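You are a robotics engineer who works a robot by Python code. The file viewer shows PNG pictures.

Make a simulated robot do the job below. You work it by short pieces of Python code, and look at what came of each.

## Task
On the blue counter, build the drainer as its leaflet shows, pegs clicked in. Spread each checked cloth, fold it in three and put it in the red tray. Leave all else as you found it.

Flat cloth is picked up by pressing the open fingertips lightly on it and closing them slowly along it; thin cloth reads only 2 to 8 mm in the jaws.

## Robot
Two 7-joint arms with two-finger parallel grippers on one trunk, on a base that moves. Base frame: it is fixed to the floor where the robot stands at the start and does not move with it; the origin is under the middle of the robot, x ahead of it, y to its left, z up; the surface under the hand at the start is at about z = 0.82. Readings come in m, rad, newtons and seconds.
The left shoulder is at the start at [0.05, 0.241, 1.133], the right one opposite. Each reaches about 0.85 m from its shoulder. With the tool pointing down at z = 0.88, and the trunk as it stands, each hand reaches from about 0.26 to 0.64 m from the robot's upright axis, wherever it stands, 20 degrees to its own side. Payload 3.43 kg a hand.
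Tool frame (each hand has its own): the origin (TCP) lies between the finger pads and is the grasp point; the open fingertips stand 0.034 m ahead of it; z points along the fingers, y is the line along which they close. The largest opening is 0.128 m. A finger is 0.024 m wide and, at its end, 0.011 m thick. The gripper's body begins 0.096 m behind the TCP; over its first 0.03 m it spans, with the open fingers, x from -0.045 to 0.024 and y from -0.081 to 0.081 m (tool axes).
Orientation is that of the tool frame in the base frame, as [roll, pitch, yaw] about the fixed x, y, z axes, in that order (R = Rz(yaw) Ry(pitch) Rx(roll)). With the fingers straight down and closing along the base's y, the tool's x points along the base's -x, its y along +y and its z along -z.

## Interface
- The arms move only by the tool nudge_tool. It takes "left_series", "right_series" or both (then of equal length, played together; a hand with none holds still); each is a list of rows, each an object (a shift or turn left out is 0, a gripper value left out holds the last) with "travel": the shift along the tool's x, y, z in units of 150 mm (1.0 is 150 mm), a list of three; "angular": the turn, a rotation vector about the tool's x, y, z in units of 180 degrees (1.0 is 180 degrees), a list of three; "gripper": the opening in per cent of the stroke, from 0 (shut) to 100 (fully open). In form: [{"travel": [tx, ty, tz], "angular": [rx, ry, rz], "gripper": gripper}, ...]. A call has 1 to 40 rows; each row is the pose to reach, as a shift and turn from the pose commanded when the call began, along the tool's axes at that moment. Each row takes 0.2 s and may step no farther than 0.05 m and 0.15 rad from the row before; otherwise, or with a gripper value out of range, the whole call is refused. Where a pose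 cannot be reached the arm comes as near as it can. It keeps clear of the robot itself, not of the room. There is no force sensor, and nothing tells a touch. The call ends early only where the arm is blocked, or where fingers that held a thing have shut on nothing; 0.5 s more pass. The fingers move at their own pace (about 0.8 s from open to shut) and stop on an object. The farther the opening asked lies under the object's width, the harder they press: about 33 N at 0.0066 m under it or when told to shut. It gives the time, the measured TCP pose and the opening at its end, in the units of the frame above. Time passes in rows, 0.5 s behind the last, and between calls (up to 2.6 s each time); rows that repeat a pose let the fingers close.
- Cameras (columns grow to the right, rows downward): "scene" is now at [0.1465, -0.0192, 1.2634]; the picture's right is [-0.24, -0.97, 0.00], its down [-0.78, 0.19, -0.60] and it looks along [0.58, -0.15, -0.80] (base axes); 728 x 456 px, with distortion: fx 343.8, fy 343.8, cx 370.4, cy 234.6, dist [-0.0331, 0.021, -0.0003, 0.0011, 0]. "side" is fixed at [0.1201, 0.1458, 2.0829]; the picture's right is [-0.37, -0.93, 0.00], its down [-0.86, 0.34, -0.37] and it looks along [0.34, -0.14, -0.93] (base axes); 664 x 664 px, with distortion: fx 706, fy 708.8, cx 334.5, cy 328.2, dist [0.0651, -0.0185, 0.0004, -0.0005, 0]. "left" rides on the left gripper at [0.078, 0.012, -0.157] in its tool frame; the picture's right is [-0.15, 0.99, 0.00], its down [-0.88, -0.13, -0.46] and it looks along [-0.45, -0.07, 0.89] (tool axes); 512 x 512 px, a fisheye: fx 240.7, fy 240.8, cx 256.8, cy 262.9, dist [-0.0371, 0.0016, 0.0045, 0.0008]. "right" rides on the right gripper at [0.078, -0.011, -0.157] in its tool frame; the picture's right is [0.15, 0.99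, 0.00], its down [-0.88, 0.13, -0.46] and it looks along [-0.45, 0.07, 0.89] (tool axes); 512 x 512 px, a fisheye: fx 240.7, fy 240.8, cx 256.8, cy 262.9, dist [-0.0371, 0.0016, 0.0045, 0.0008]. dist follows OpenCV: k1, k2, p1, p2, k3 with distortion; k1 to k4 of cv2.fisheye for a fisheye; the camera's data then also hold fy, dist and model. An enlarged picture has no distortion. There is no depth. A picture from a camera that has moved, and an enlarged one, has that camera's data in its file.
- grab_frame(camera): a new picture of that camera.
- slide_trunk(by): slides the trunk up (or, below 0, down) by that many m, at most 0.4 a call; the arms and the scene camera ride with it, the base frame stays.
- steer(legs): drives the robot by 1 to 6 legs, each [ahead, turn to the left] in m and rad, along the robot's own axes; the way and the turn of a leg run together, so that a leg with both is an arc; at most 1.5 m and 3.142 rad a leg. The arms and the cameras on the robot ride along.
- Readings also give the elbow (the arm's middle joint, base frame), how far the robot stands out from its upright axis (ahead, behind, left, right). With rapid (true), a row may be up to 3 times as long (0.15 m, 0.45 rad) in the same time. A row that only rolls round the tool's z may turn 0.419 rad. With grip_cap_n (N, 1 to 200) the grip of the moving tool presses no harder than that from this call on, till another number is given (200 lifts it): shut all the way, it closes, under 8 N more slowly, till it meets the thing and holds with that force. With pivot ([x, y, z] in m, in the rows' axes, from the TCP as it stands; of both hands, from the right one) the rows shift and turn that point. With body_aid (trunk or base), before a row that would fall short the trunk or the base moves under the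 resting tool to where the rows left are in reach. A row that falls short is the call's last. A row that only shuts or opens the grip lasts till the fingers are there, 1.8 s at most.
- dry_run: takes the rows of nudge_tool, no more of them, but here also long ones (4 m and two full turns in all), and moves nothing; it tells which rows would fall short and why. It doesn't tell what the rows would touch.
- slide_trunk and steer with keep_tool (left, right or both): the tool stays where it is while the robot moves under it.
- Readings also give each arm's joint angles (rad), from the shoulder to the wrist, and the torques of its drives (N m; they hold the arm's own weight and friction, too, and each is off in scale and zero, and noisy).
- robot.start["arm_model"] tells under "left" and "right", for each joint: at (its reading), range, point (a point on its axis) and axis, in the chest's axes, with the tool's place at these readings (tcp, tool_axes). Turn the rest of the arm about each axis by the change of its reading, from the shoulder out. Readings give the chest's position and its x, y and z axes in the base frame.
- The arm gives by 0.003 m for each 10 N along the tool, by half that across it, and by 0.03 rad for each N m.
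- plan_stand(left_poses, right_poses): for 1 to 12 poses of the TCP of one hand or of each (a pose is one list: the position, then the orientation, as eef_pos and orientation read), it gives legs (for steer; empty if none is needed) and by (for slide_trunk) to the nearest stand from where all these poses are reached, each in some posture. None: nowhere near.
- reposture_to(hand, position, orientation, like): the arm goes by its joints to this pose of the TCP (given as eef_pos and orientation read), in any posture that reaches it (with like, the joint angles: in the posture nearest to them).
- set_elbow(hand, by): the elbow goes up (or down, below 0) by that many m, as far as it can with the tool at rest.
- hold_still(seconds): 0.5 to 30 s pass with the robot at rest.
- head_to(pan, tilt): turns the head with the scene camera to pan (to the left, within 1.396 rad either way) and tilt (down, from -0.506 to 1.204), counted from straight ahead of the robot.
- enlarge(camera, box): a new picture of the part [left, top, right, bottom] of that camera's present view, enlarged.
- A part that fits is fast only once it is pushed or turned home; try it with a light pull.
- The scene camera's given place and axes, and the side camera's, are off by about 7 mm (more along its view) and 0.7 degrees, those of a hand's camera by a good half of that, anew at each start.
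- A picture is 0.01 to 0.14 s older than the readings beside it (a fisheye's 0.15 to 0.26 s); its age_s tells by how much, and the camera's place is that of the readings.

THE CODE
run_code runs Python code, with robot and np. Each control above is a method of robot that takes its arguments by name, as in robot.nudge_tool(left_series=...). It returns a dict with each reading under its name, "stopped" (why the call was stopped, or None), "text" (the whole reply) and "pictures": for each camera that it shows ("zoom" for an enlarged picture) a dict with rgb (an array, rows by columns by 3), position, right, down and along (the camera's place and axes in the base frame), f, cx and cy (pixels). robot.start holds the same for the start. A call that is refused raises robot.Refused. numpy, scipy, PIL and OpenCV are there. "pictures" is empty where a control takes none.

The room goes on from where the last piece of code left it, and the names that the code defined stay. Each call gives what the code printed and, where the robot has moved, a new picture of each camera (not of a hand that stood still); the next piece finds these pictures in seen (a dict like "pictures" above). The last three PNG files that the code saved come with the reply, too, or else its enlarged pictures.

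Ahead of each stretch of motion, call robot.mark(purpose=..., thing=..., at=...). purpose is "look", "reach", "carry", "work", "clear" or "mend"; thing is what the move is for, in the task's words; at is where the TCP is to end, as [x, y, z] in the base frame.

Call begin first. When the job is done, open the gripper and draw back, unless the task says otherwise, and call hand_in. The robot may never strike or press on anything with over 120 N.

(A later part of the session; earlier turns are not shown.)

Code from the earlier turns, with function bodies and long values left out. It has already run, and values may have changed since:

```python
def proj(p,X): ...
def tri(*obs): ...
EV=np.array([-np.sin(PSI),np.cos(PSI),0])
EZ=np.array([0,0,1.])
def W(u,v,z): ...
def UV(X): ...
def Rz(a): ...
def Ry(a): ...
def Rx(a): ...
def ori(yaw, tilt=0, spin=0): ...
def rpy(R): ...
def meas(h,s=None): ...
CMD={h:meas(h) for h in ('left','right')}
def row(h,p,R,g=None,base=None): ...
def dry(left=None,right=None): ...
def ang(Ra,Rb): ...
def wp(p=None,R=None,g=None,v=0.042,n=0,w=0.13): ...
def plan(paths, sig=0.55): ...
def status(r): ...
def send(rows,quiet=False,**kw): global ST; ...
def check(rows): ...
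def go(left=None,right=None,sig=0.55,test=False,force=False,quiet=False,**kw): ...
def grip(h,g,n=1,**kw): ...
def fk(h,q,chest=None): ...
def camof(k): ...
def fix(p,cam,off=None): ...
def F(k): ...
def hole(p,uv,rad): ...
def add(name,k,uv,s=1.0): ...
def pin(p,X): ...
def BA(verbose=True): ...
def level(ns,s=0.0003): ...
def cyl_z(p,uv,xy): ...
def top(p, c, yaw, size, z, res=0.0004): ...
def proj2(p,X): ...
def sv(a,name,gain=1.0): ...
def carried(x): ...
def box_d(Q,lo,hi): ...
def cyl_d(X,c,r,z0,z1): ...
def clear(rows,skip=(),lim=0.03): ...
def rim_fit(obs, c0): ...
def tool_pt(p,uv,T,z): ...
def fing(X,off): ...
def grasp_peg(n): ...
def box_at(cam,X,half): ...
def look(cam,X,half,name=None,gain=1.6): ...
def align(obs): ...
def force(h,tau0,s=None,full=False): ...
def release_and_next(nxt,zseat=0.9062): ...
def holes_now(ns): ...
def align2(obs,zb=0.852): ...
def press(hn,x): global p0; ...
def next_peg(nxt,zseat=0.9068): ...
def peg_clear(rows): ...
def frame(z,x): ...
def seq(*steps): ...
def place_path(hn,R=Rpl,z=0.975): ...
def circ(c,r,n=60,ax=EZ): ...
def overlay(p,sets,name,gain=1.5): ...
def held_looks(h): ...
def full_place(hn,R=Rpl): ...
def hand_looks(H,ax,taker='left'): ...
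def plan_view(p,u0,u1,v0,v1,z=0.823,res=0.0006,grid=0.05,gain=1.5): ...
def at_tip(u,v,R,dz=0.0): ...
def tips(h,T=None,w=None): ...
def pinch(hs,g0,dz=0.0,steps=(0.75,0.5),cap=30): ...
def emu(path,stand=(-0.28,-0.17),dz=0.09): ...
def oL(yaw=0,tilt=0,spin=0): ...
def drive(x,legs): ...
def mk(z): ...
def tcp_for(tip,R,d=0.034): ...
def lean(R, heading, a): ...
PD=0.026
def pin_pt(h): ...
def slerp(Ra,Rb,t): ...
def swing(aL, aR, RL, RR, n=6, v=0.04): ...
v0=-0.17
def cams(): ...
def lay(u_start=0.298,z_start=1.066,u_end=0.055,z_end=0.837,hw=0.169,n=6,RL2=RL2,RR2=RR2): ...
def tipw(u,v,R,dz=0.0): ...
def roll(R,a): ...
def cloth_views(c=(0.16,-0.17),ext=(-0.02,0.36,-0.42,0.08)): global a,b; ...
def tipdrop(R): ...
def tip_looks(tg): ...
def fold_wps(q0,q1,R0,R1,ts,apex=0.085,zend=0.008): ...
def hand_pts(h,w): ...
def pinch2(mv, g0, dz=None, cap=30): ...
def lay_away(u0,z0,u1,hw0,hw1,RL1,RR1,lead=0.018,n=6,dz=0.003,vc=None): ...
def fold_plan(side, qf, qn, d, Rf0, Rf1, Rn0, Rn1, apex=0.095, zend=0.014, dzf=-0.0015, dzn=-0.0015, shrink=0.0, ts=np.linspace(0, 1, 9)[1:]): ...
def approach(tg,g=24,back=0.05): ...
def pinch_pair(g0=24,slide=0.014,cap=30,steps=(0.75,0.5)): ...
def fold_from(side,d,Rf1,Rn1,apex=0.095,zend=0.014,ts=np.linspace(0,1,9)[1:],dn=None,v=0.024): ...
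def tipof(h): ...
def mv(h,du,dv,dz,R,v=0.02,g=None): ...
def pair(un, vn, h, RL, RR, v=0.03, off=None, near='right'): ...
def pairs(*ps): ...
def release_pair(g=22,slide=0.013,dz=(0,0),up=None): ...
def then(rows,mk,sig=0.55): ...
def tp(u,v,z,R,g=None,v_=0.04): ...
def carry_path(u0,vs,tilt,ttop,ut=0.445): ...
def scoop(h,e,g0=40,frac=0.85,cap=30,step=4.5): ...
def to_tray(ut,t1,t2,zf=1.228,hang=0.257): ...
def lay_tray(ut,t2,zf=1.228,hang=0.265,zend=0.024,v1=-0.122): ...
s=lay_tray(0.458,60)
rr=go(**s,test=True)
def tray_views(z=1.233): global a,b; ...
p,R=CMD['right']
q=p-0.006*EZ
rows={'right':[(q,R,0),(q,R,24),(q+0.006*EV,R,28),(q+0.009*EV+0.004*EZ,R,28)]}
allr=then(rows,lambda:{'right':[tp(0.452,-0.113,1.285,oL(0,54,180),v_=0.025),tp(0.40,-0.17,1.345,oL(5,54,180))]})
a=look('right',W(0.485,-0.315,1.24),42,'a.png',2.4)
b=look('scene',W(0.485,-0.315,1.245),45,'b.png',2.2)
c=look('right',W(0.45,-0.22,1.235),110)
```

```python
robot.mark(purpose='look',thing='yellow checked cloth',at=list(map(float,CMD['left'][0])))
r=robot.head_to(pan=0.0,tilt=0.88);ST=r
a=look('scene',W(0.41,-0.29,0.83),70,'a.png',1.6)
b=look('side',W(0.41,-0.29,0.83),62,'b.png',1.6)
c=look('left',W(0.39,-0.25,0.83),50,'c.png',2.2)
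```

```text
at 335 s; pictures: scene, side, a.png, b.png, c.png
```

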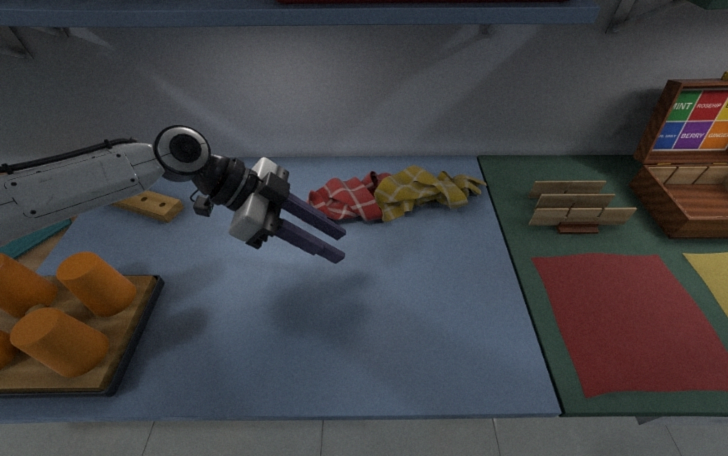

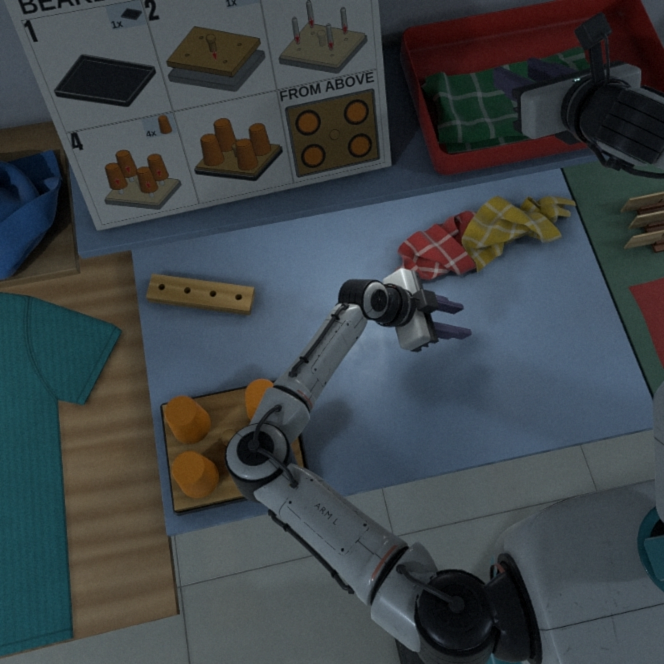

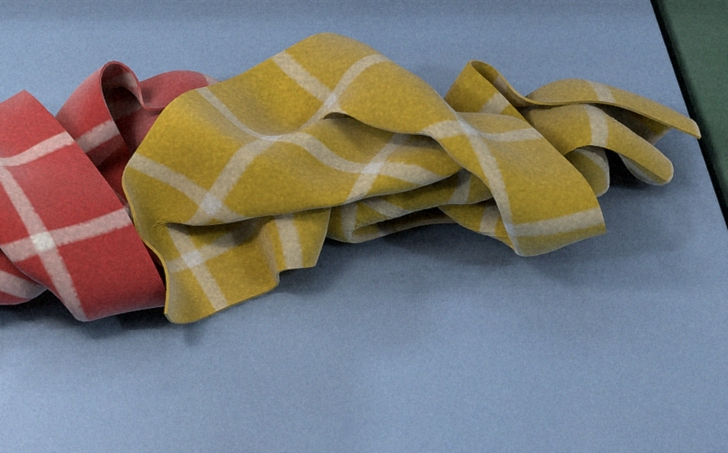

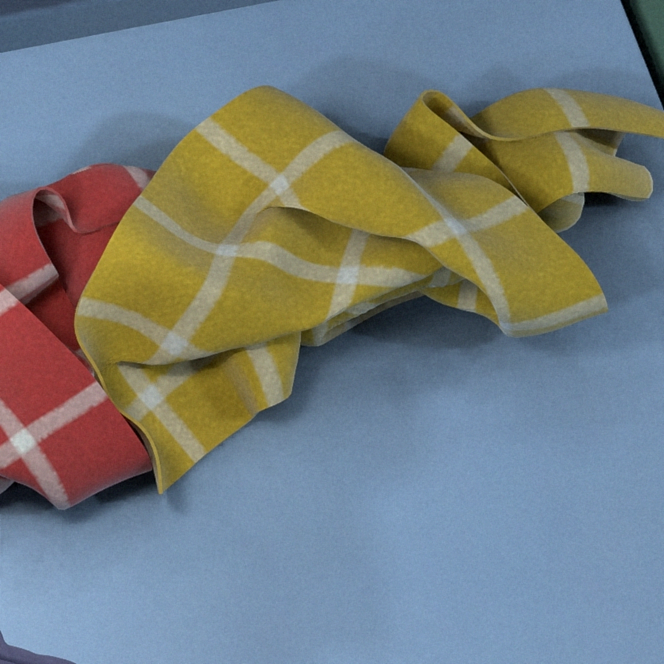

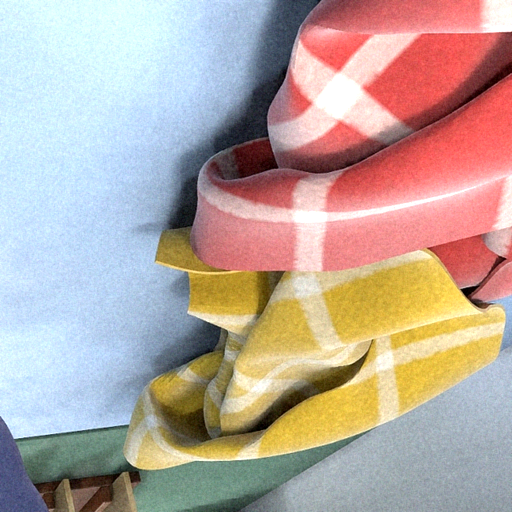

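```python
a=look('scene',W(0.375,-0.222,0.83),30,'a.png',1.7)
b=look('side',W(0.375,-0.222,0.83),28,'b.png',1.7)
c=look('left',W(0.365,-0.215,0.83),25,'c.png',2.2)
for p in (a,b,c): print(proj2(p,np.array([W(0.3585,-0.209,0.827)])))
```

```text
[[294.7408 308.5787]]
[[285.179  438.5561]]
[[196.3363 238.0903]]
at 335 s; pictures: a.png, b.png, c.png
```

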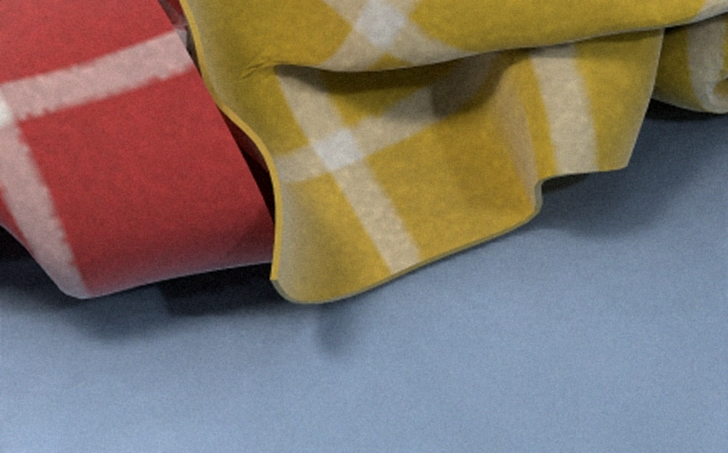

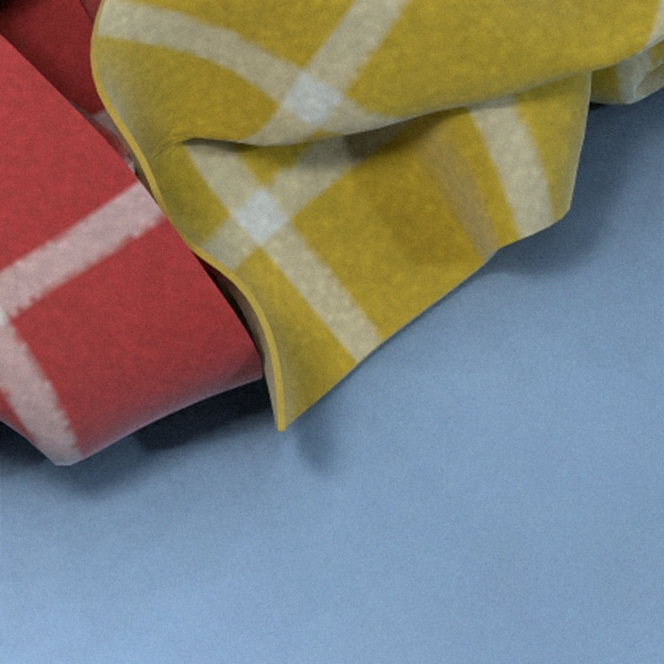

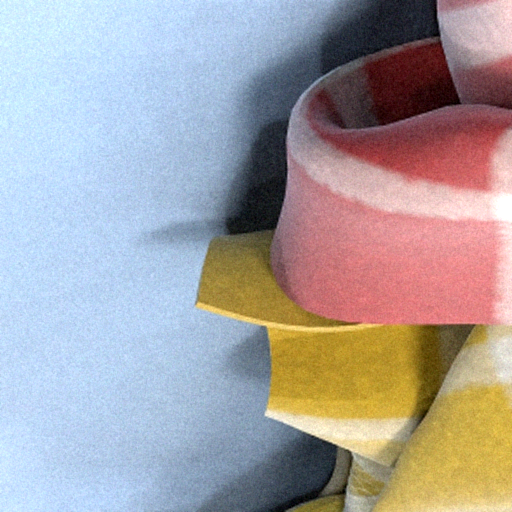

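```python
for n,pa,pb,pc in (('tip',(274,278),(283,430),(198,303)),('cross',(333,150),(263,219),None),('stripe end front',(405,270),(367,352),None),('stripe end left',(275,168),(205,255),None),('edge bend',(538,205),(496,254),None),('red front L',(80,297),(68,463),None),('red front R',(272,262),(260,378),None),('edge up',(258,145),(243,290),(300,328))):
    o=[(a,pa),(b,pb)]+([(c,pc)] if pc else []);X,e=tri(*o);print(n,UV(X),e)
X,e=tri((a,(310,301)),(c,(213,238)));print('low',UV(X),e)
```

```text
tip [ 0.3544 -0.2051  0.8398] [0.0005, 0.0001, 0.0004]
cross [ 0.3998 -0.2175  0.8236] [0.0005, 0.0005]
stripe end front [ 0.374  -0.2289  0.8199] [0.0002, 0.0002]
stripe end left [ 0.396  -0.2068  0.8227] [0.0001, 0.0001]
edge bend [ 0.3842 -0.2527  0.8258] [0.0008, 0.0008]
red front L [ 0.3618 -0.1726  0.8268] [0.0001, 0.0001]
red front R [ 0.3685 -0.2063  0.829 ] [0.0012, 0.0012]
edge up [ 0.3722 -0.2028  0.8499] [0.0019, 0.0035, 0.0053]
low [ 0.3619 -0.2118  0.8256] [0.0003, 0.0003]
at 335 s; pictures: none, as the robot has not moved
```

```python
RLg=oL(-10,45)
endc=W(0.369,-0.2105,0.8315)
pg=endc-0.034*RLg[:,2]
s={'left':[tp(0.27,-0.16,0.90,oL(-60,45),18),tp(0.30,-0.19,0.885,oL(-25,45)),wp(pg-0.045*RLg[:,2],RLg),wp()],
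   'right':[tp(0.28,-0.30,1.36,oL(25,54,180),35),tp(0.21,-0.38,1.27,oL(58,56,180)),tp(0.18,-0.41,1.13,oL(80,64,180)),tp(0.17,-0.40,1.02,oL(88,72,180))]}
rr=go(**s,test=True);clear(rr,lim=0.06)
```

```text
18 rows: every row is in reach
clearance: {'l:counter': (0.035, 17)}
at 335 s; pictures: scene, side
```

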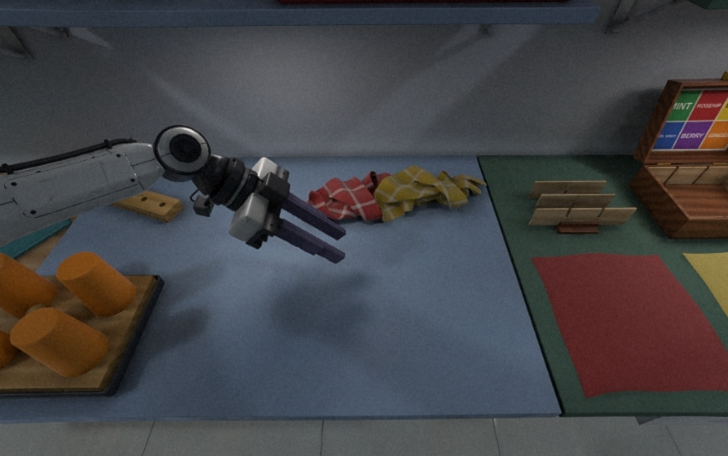

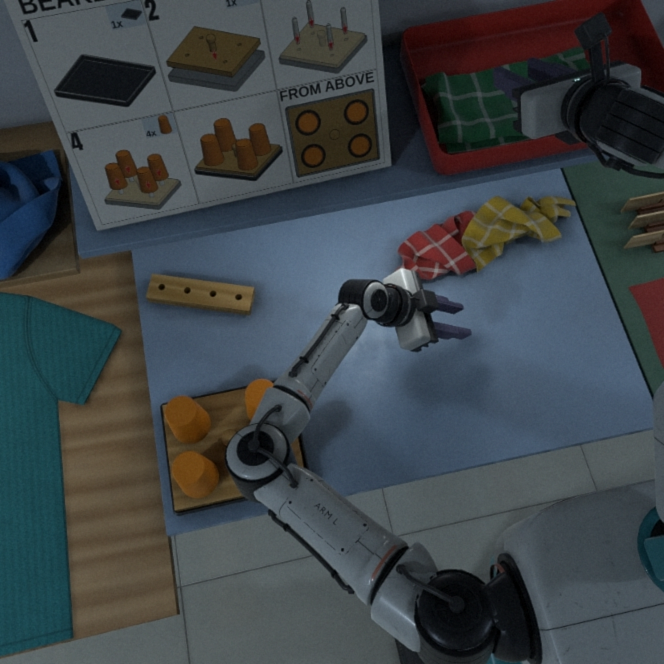

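```python
robot.mark(purpose='reach',thing='yellow checked cloth',at=list(map(float,pg)))
r=go(**s)
overlay(look('left',endc,55),[tips('left',(pg,RLg))],'a.png',2.0)
look('side',W(0.45,-0.24,1.25),150,'b.png',1.8)
```

```text
t 338.8 stopped=None
 left p=[ 0.5487 -0.3256  0.8864] dp(mm)=[ 0.2 -0.9 -1. ] dR(deg)=[-0.19  0.15 -0.18] w=0.0226 q=[ 1.089  0.204 -1.503  1.503  0.36  -1.208  1.286]
 right p=[ 0.3699 -0.5268  1.029 ] dp(mm)=[ 0.4 -0.  -0.3] dR(deg)=[-0.04  0.26 -0.  ] w=0.0448 q=[ 1.203  1.293 -1.492  1.541 -0.335  1.213 -1.754]
at 339 s; pictures: scene, right, left, side, a.png, b.png
```

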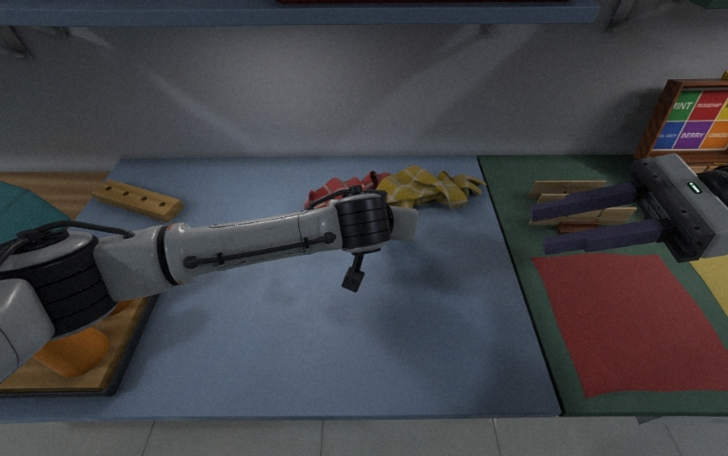

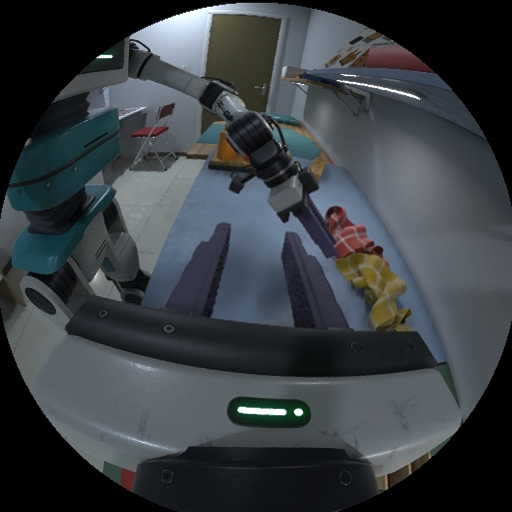

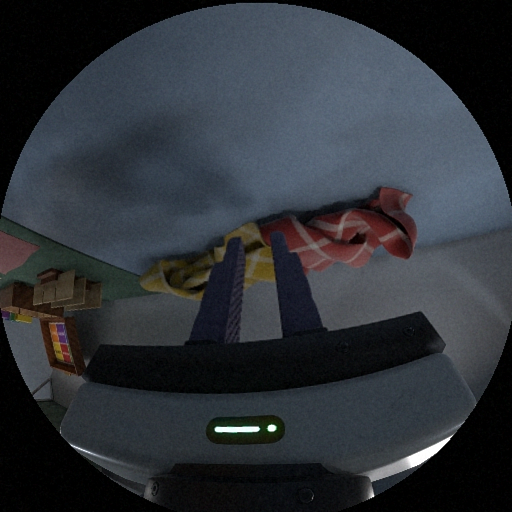

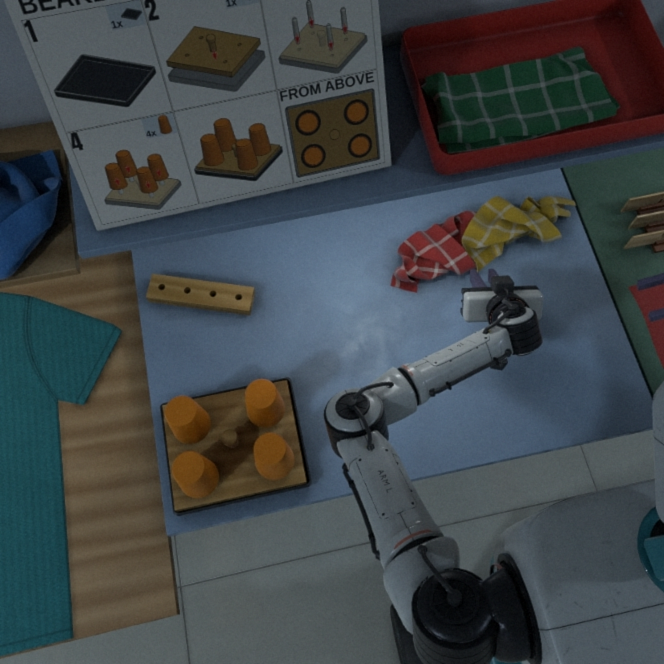

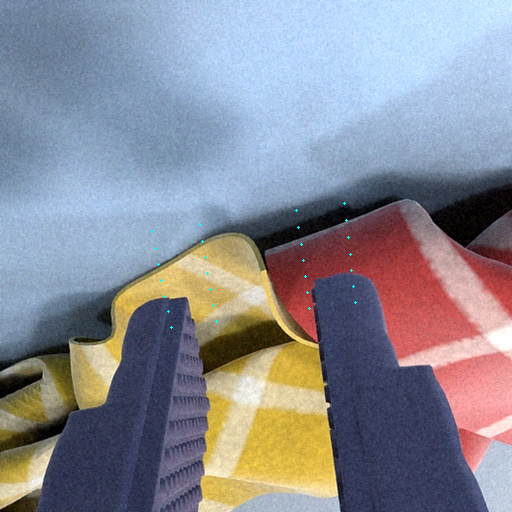

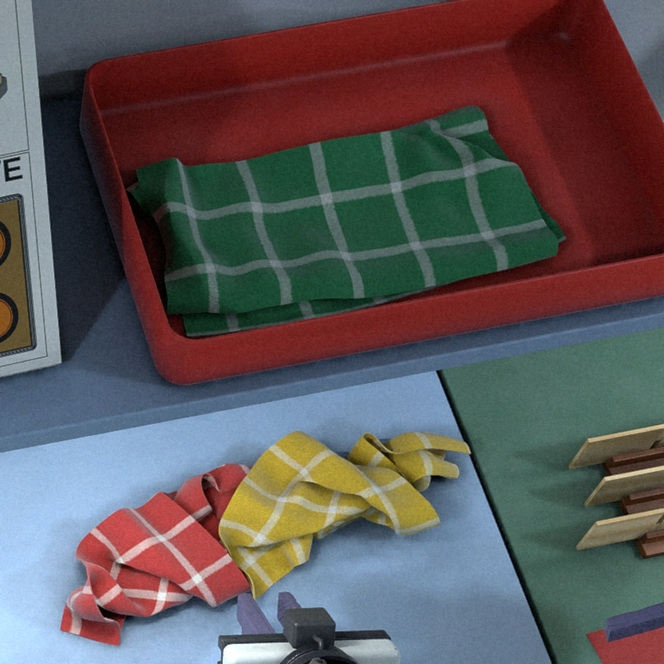

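```python
pg2=pg-0.002*EV
r=go(left=[wp(pg2,v=0.018)])
r=grip('left',0,2,grip_cap_n=30)
look('left',endc,55,'a.png',2.0);look('right',endc,28,'b.png',1.8)
```

```text
t 340.3 stopped=None
 left p=[ 0.5782 -0.3375  0.8554] dp(mm)=[-0.1 -0.4 -0.1] dR(deg)=[-0.19  0.15 -0.18] w=0.0226 q=[ 1.065  0.126 -1.503  1.285  0.349 -1.07   1.243]
 right p=[ 0.3698 -0.5267  1.0296] dp(mm)=[0.3 0.1 0.3] dR(deg)=[-0.04  0.26 -0.  ] w=0.0448 q=[ 1.203  1.293 -1.492  1.543 -0.335  1.213 -1.754]
t 341.2 stopped=None
 left p=[ 0.5786 -0.3374  0.8548] dp(mm)=[ 0.3 -0.3 -0.7] dR(deg)=[-0.19  0.15 -0.18] w=0.0019 q=[ 1.073  0.126 -1.52   1.281  0.356 -1.063  1.255]
 right p=[ 0.3698 -0.5266  1.0294] dp(mm)=[0.3 0.2 0.1] dR(deg)=[ 0.07  0.23 -0.  ] w=0.0448 q=[ 1.203  1.293 -1.492  1.541 -0.333  1.213 -1.754]
at 341 s; pictures: scene, left, side, a.png, b.png
```

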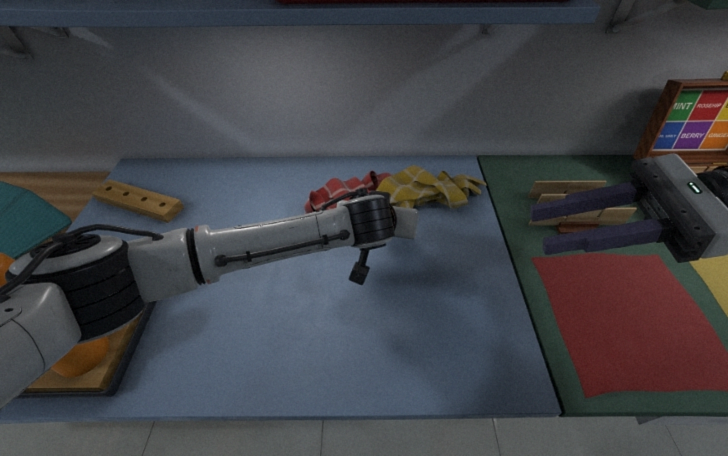

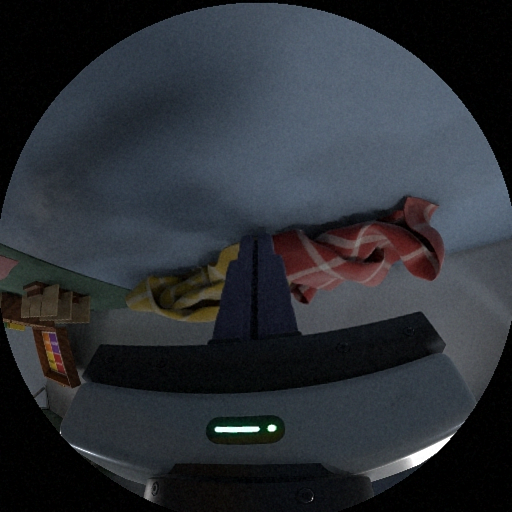

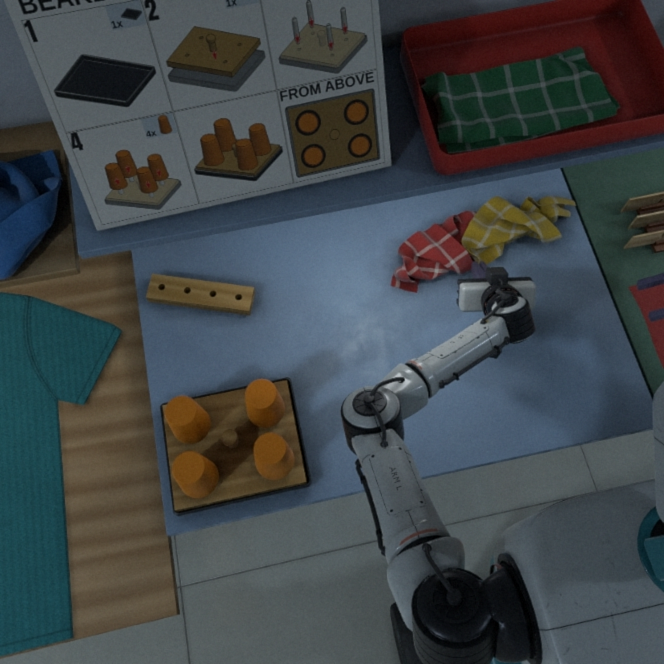

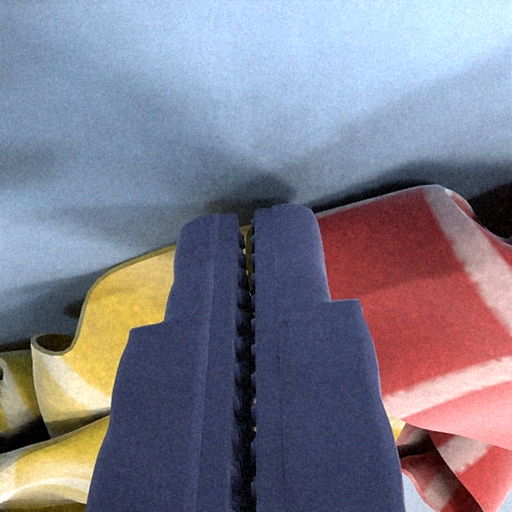

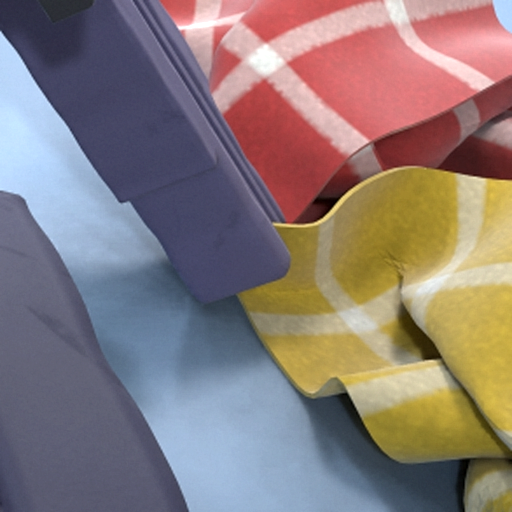

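```python
s={'left':[tp(0.345,-0.21,0.90,oL(-15,45),v_=0.03),tp(0.26,-0.18,1.04,oL(-35,40)),tp(0.21,-0.13,1.19,oL(-60,32)),tp(0.20,-0.10,1.315,oL(-75,25))]}
rr=go(**s,test=True);clear(rr,skip=('counter',),lim=0.07)
robot.mark(purpose='work',thing='yellow checked cloth (spread it)',at=list(map(float,s['left'][-1]['p'])))
r=go(**s,sig=0.8)
a=look('scene',W(0.2,-0.11,1.05),200,'a.png',1.6);b=look('right',W(0.2,-0.11,1.05),150,'b.png',1.6);c=look('left',W(0.2,-0.1,1.05),90,'c.png',2.0)
```

```text
16 rows: every row is in reach
clearance: {'l:shelf': (0.063, 8)}
t 345.0 stopped=None
 left p=[ 0.4499 -0.1954  1.3419] dp(mm)=[-0.6 -0.8 -0.3] dR(deg)=[ 0.07  0.09 -0.02] w=0.0017 q=[ 2.028  0.449 -1.136  1.251  1.981 -1.859 -0.244]
 right p=[ 0.3698 -0.5266  1.0295] dp(mm)=[0.3 0.2 0.2] dR(deg)=[ 0.07  0.23 -0.  ] w=0.0448 q=[ 1.201  1.292 -1.492  1.541 -0.333  1.213 -1.756]
at 348 s; pictures: scene, left, side, a.png, b.png, c.png
```

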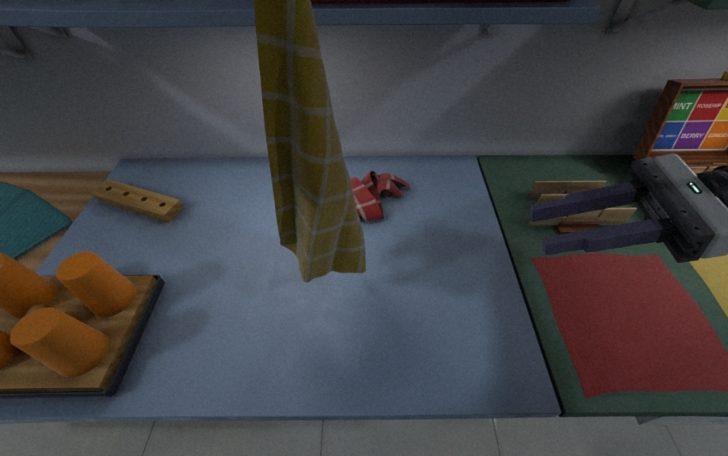

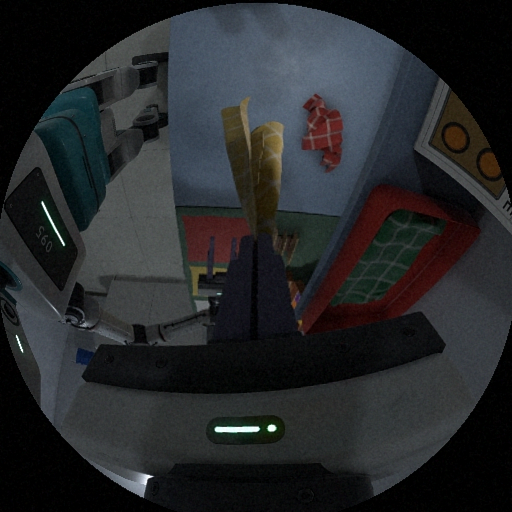

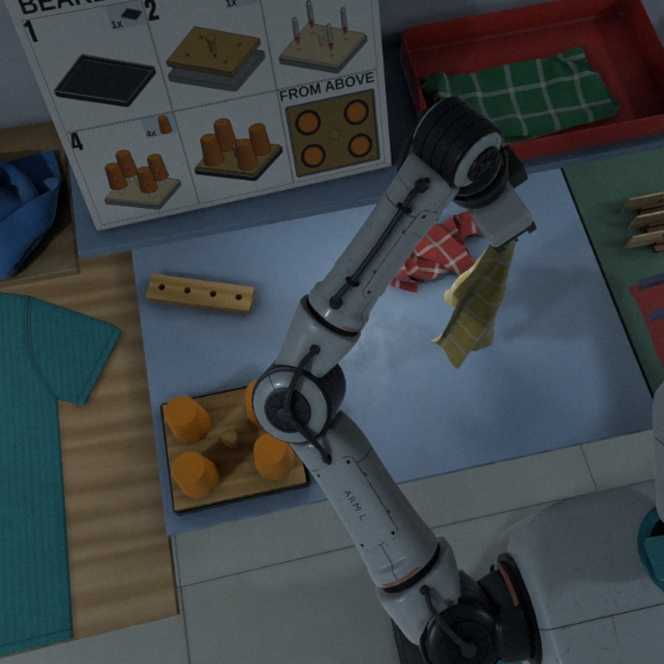

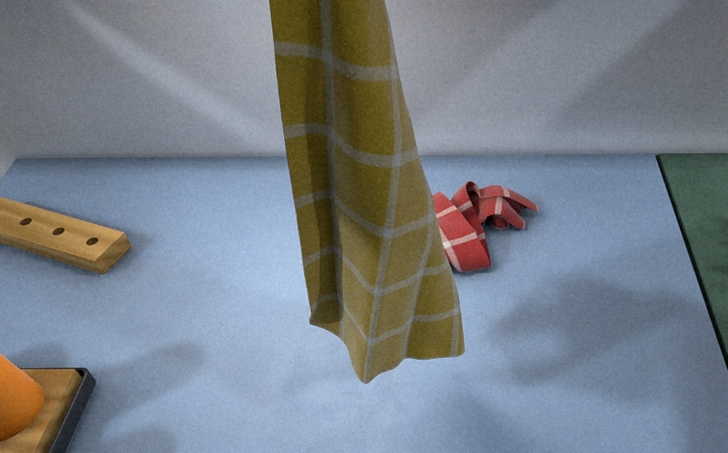

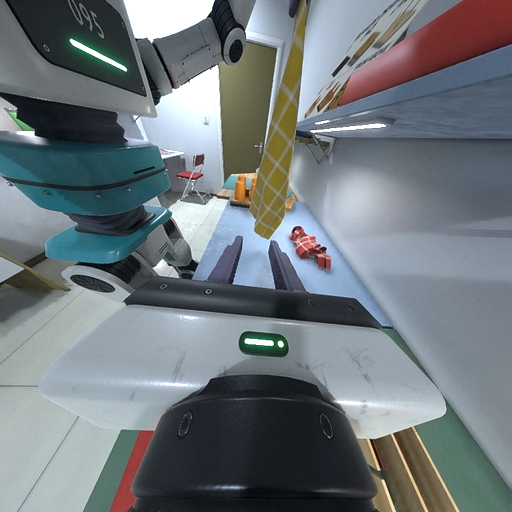

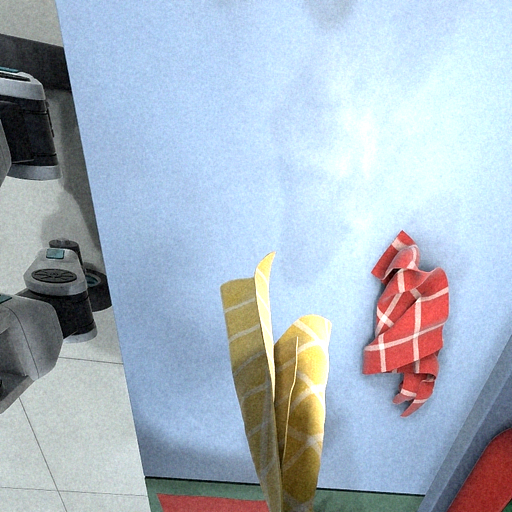

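```python
a=look('scene',W(0.19,-0.11,0.93),80,'a.png',1.7);b=look('side',W(0.19,-0.11,0.97),62,'b.png',1.7);c=look('left',W(0.2,-0.1,1.0),55,'c.png',1.7)
```

```text
at 350 s; pictures: a.png, b.png, c.png
```

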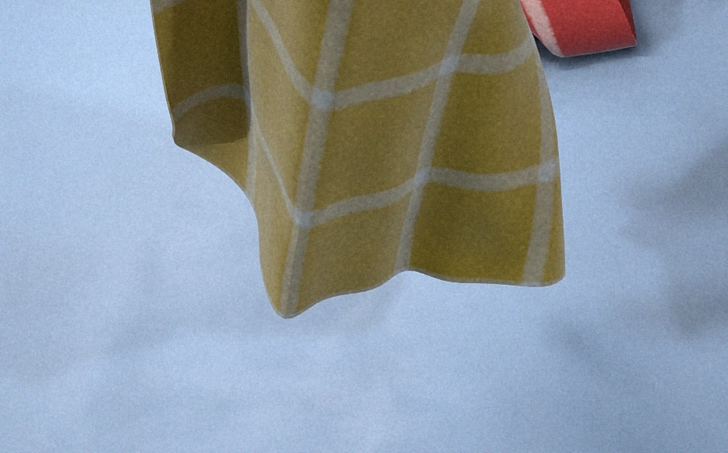

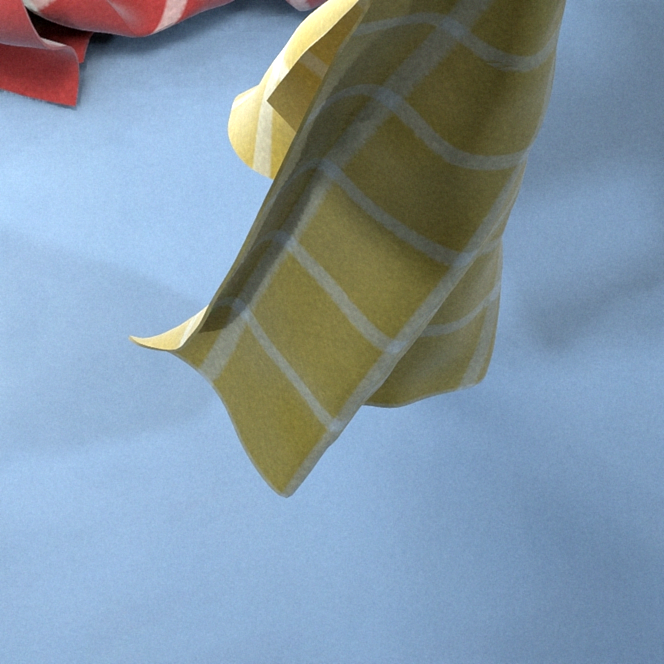

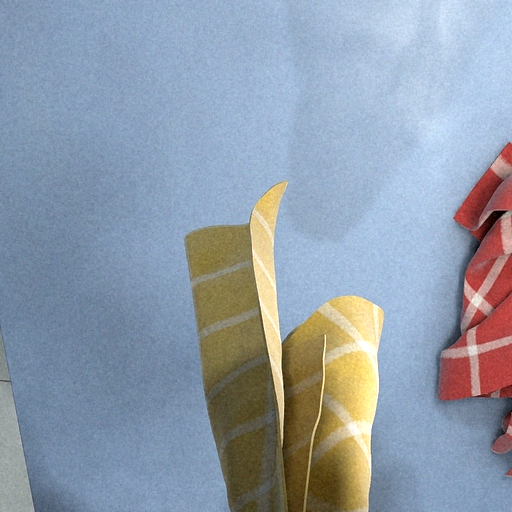

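```python
for n,obs in (('corner near',((b,(131,338)),(c,(287,181)))),('corner near3',((a,(174,137)),(b,(131,338)),(c,(287,181)))),('corner inner',((b,(267,98)),(c,(325,335)))),('flute',((a,(287,318)),(b,(287,497)),(c,(186,236)))),('right',((a,(562,281)),(b,(483,381))))):
    X,e=tri(*obs);print(n,UV(X),e,np.linalg.norm(X-tipof('left')))
```

```text
corner near [ 0.2091 -0.0507  0.9471] [0.0012, 0.0012] 0.3712668663991275
corner near3 [ 0.2074 -0.0488  0.9559] [0.0005, 0.0018, 0.0015] 0.3627787354159545
corner inner [ 0.2243 -0.079   1.0853] [0.0002, 0.0002] 0.2319404997866631
flute [ 0.1515 -0.0881  0.9326] [0.0007, 0.0016, 0.002] 0.3856874406773875
right [ 0.1883 -0.1743  0.8973] [0.0016, 0.0016] 0.4244692071944427
at 350 s; pictures: none, as the robot has not moved
```

```python
s={'left':[wp(None,oL(-75,25,-80),w=0.3),wp(None,oL(-75,25,-160),w=0.3)]}
rr=go(**s,test=True,sig=0.9);clear(rr,skip=('counter',),lim=0.07)
old=dict(CMD);CMD['left']=rr['left'][-1][:2]
CMD['right']=(tcp_for(W(0.18,-0.15,0.96),oL(88,78,180),PD),oL(88,78,180))
for RL in (oL(-70,45,-150),oL(-60,45,-135),oL(-80,45,-160)):
    sw=swing(W(0.275,v0+0.168,1.085),W(0.275,v0-0.168,1.085),RL,lean(oL(90,10,180),0,42),v=0.03);r2=plan(sw)
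    tmp=dict(CMD);CMD.update(old)
    print(check({'left':rr['left']+r2['left']})[:250]);clear(r2,skip=('counter',),lim=0.05);CMD.update(tmp)
CMD.update(old)
```

```text
13 rows: every row is in reach
clearance: {}
every row is in reach
clearance: {'l:shelf': (0.005, 10), 'l:leaflet': (0.032, 10)}
every row is in reach
clearance: {'l:shelf': (0.015, 11), 'l:leaflet': (0.041, 10)}
every row is in reach
clearance: {'l:shelf': (-0.007, 11), 'l:leaflet': (0.018, 11)}
at 350 s; pictures: scene, side
```

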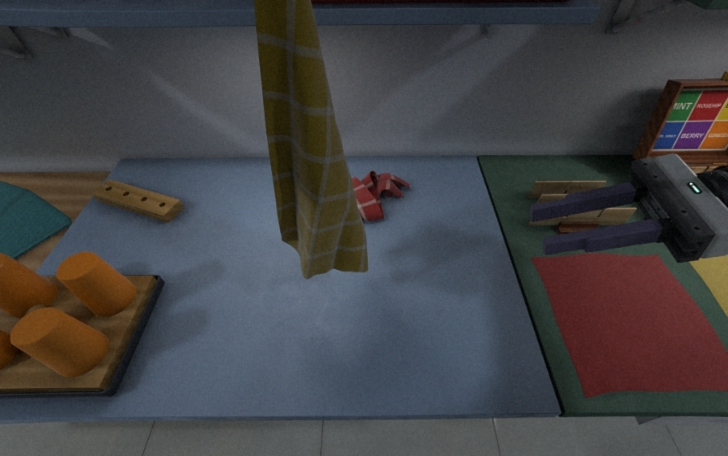

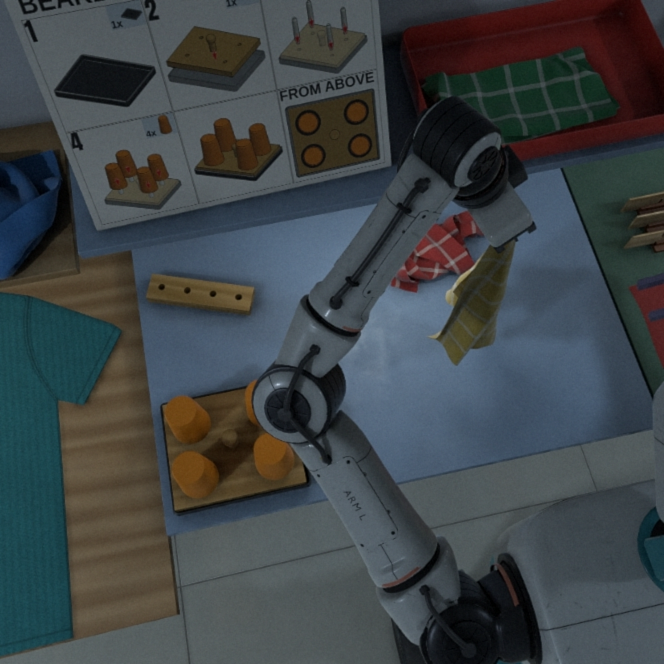

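```python
robot.mark(purpose='work',thing='yellow checked cloth (spread it)',at=list(map(float,CMD['left'][0])))
r=go(**s,sig=0.9)
a=look('scene',W(0.19,-0.13,0.96),100,'a.png',1.7);b=look('right',W(0.19,-0.13,0.98),60,'b.png',1.7);c=look('left',W(0.2,-0.12,1.0),55,'c.png',1.7)
```

```text
t 352.6 stopped=None
 left p=[ 0.4507 -0.195   1.3412] dp(mm)=[ 0.2 -0.4 -1. ] dR(deg)=[-0.1   0.   -0.06] w=0.0017 q=[ 2.232  0.501 -1.503  1.257  2.225 -1.682  2.442]
 right p=[ 0.3699 -0.5266  1.0294] dp(mm)=[0.4 0.2 0.1] dR(deg)=[ 0.07  0.23 -0.  ] w=0.0448 q=[ 1.201  1.292 -1.492  1.541 -0.333  1.213 -1.756]
at 355 s; pictures: scene, left, side, a.png, b.png, c.png
```

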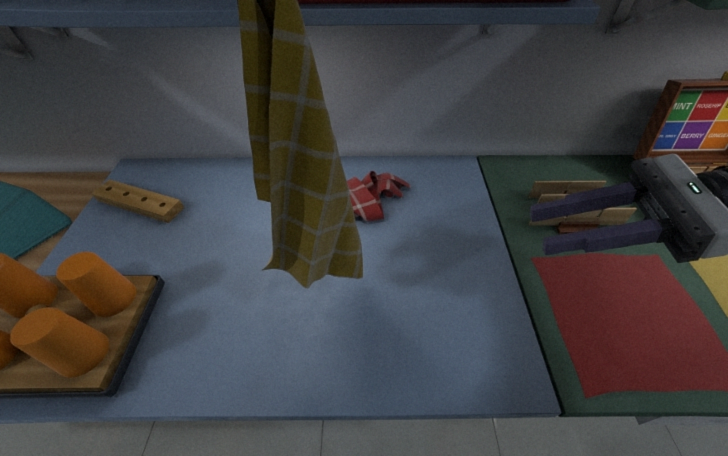

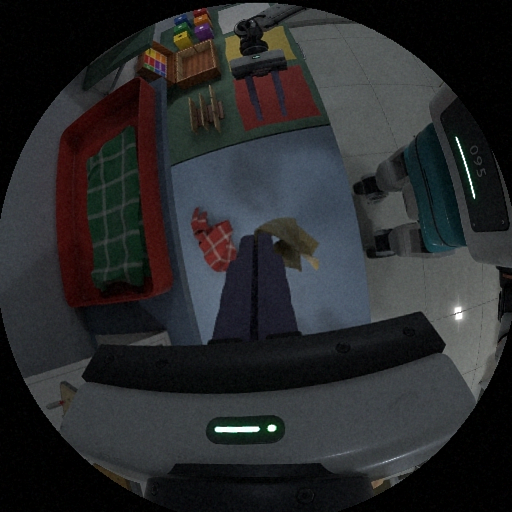

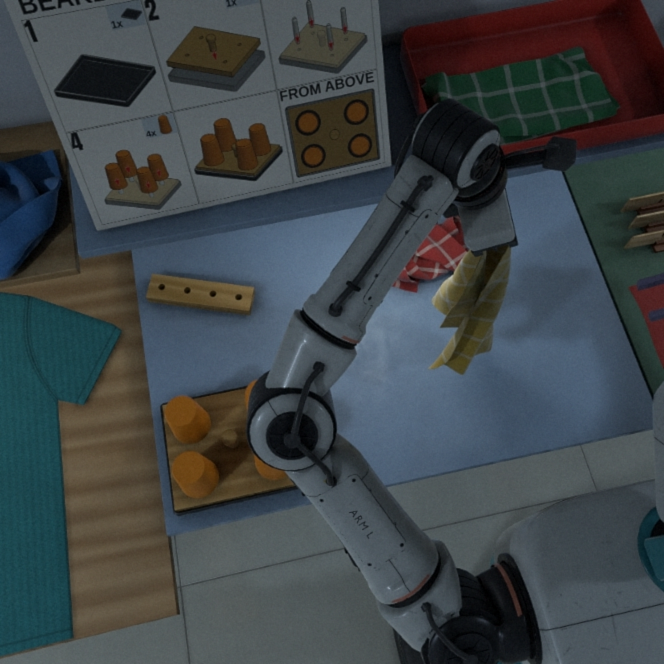

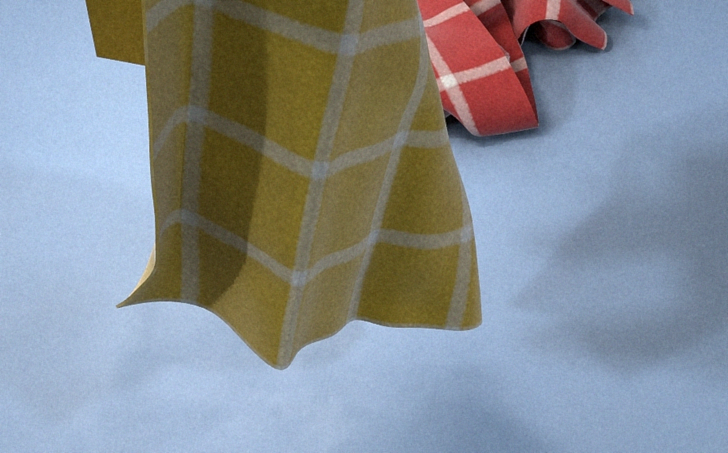

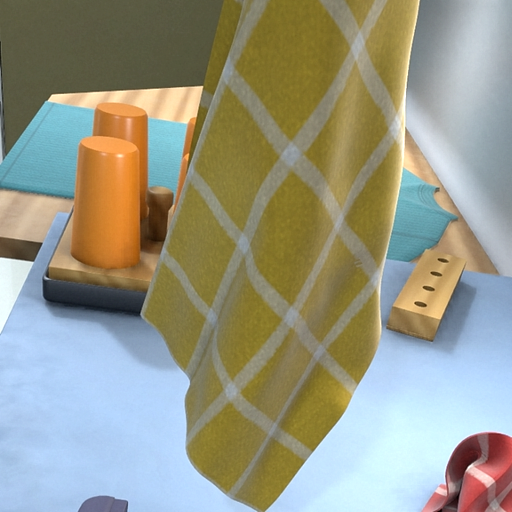

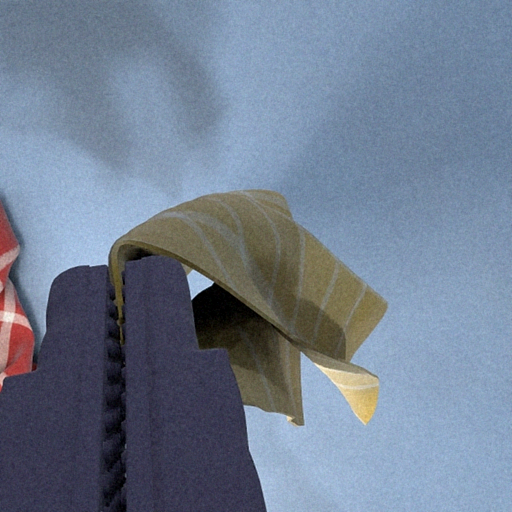

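```python
for (u,v,z,av,au) in ((0.20,-0.05,1.305,10,20),(0.20,-0.03,1.30,12,22),(0.20,-0.06,1.30,6,22)):
    R=lean(lean(oL(-75,0,-160),90,av),0,au)
    s={'left':[tp(u,v,z,R)]}
    rr=go(**s,test=True);clear(rr,skip=('counter',),lim=0.07)
```

```text
7 rows: every row is in reach
clearance: {}
8 rows: every row is in reach
clearance: {}
7 rows: every row is in reach
clearance: {}
at 356 s; pictures: scene, side
```

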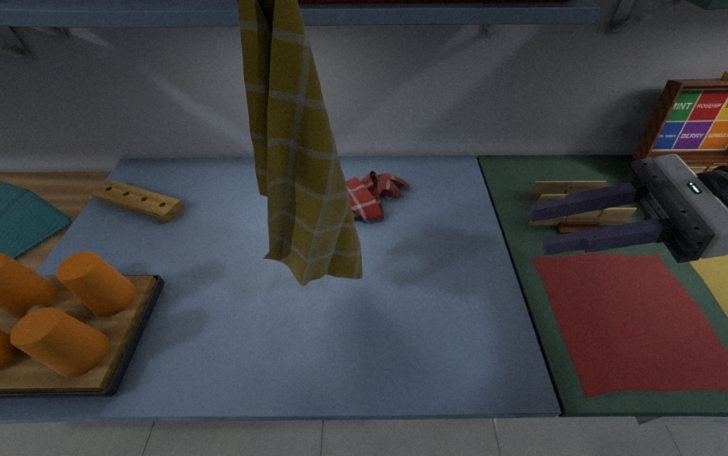

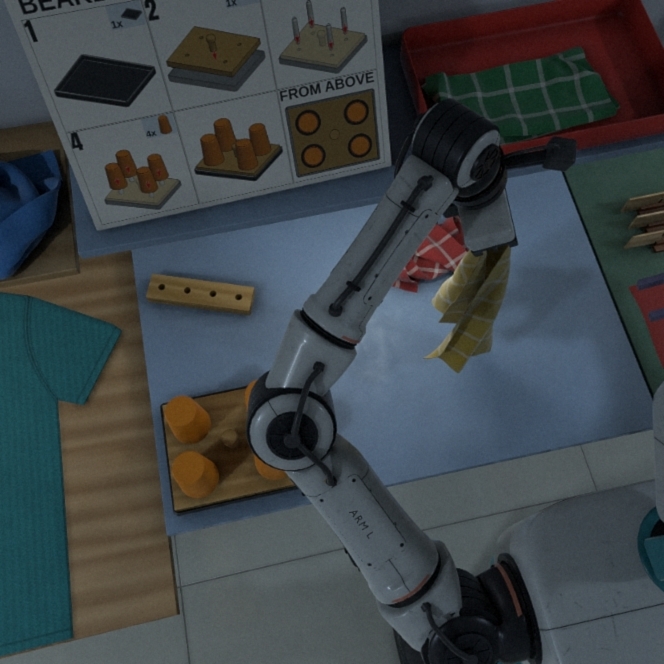

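```python
R=lean(lean(oL(-75,0,-160),90,14),0,18)
s={'left':[tp(0.20,-0.04,1.30,R)]}
rr=go(**s,test=True)
robot.mark(purpose='work',thing='yellow checked cloth (spread it)',at=list(map(float,s['left'][-1]['p'])))
r=go(**s,sig=0.9)
a=look('scene',W(0.19,-0.07,0.96),100,'a.png',1.7);b=look('right',W(0.19,-0.07,0.98),55,'b.png',1.7);c=look('left',W(0.2,-0.06,1.0),55,'c.png',1.7)
```

```text
8 rows: every row is in reach
t 358.5 stopped=None
 left p=[ 0.4509 -0.1538  1.3269] dp(mm)=[-0.3 -0.1 -0.8] dR(deg)=[-0.05  0.05  0.15] w=0.0017 q=[ 2.505  0.291 -1.843  1.36   2.028 -1.836  2.466]
 right p=[ 0.3699 -0.5265  1.0296] dp(mm)=[0.4 0.3 0.3] dR(deg)=[-0.04  0.26 -0.  ] w=0.0448 q=[ 1.203  1.293 -1.492  1.543 -0.333  1.213 -1.754]
at 361 s; pictures: scene, left, side, a.png, b.png, c.png
```

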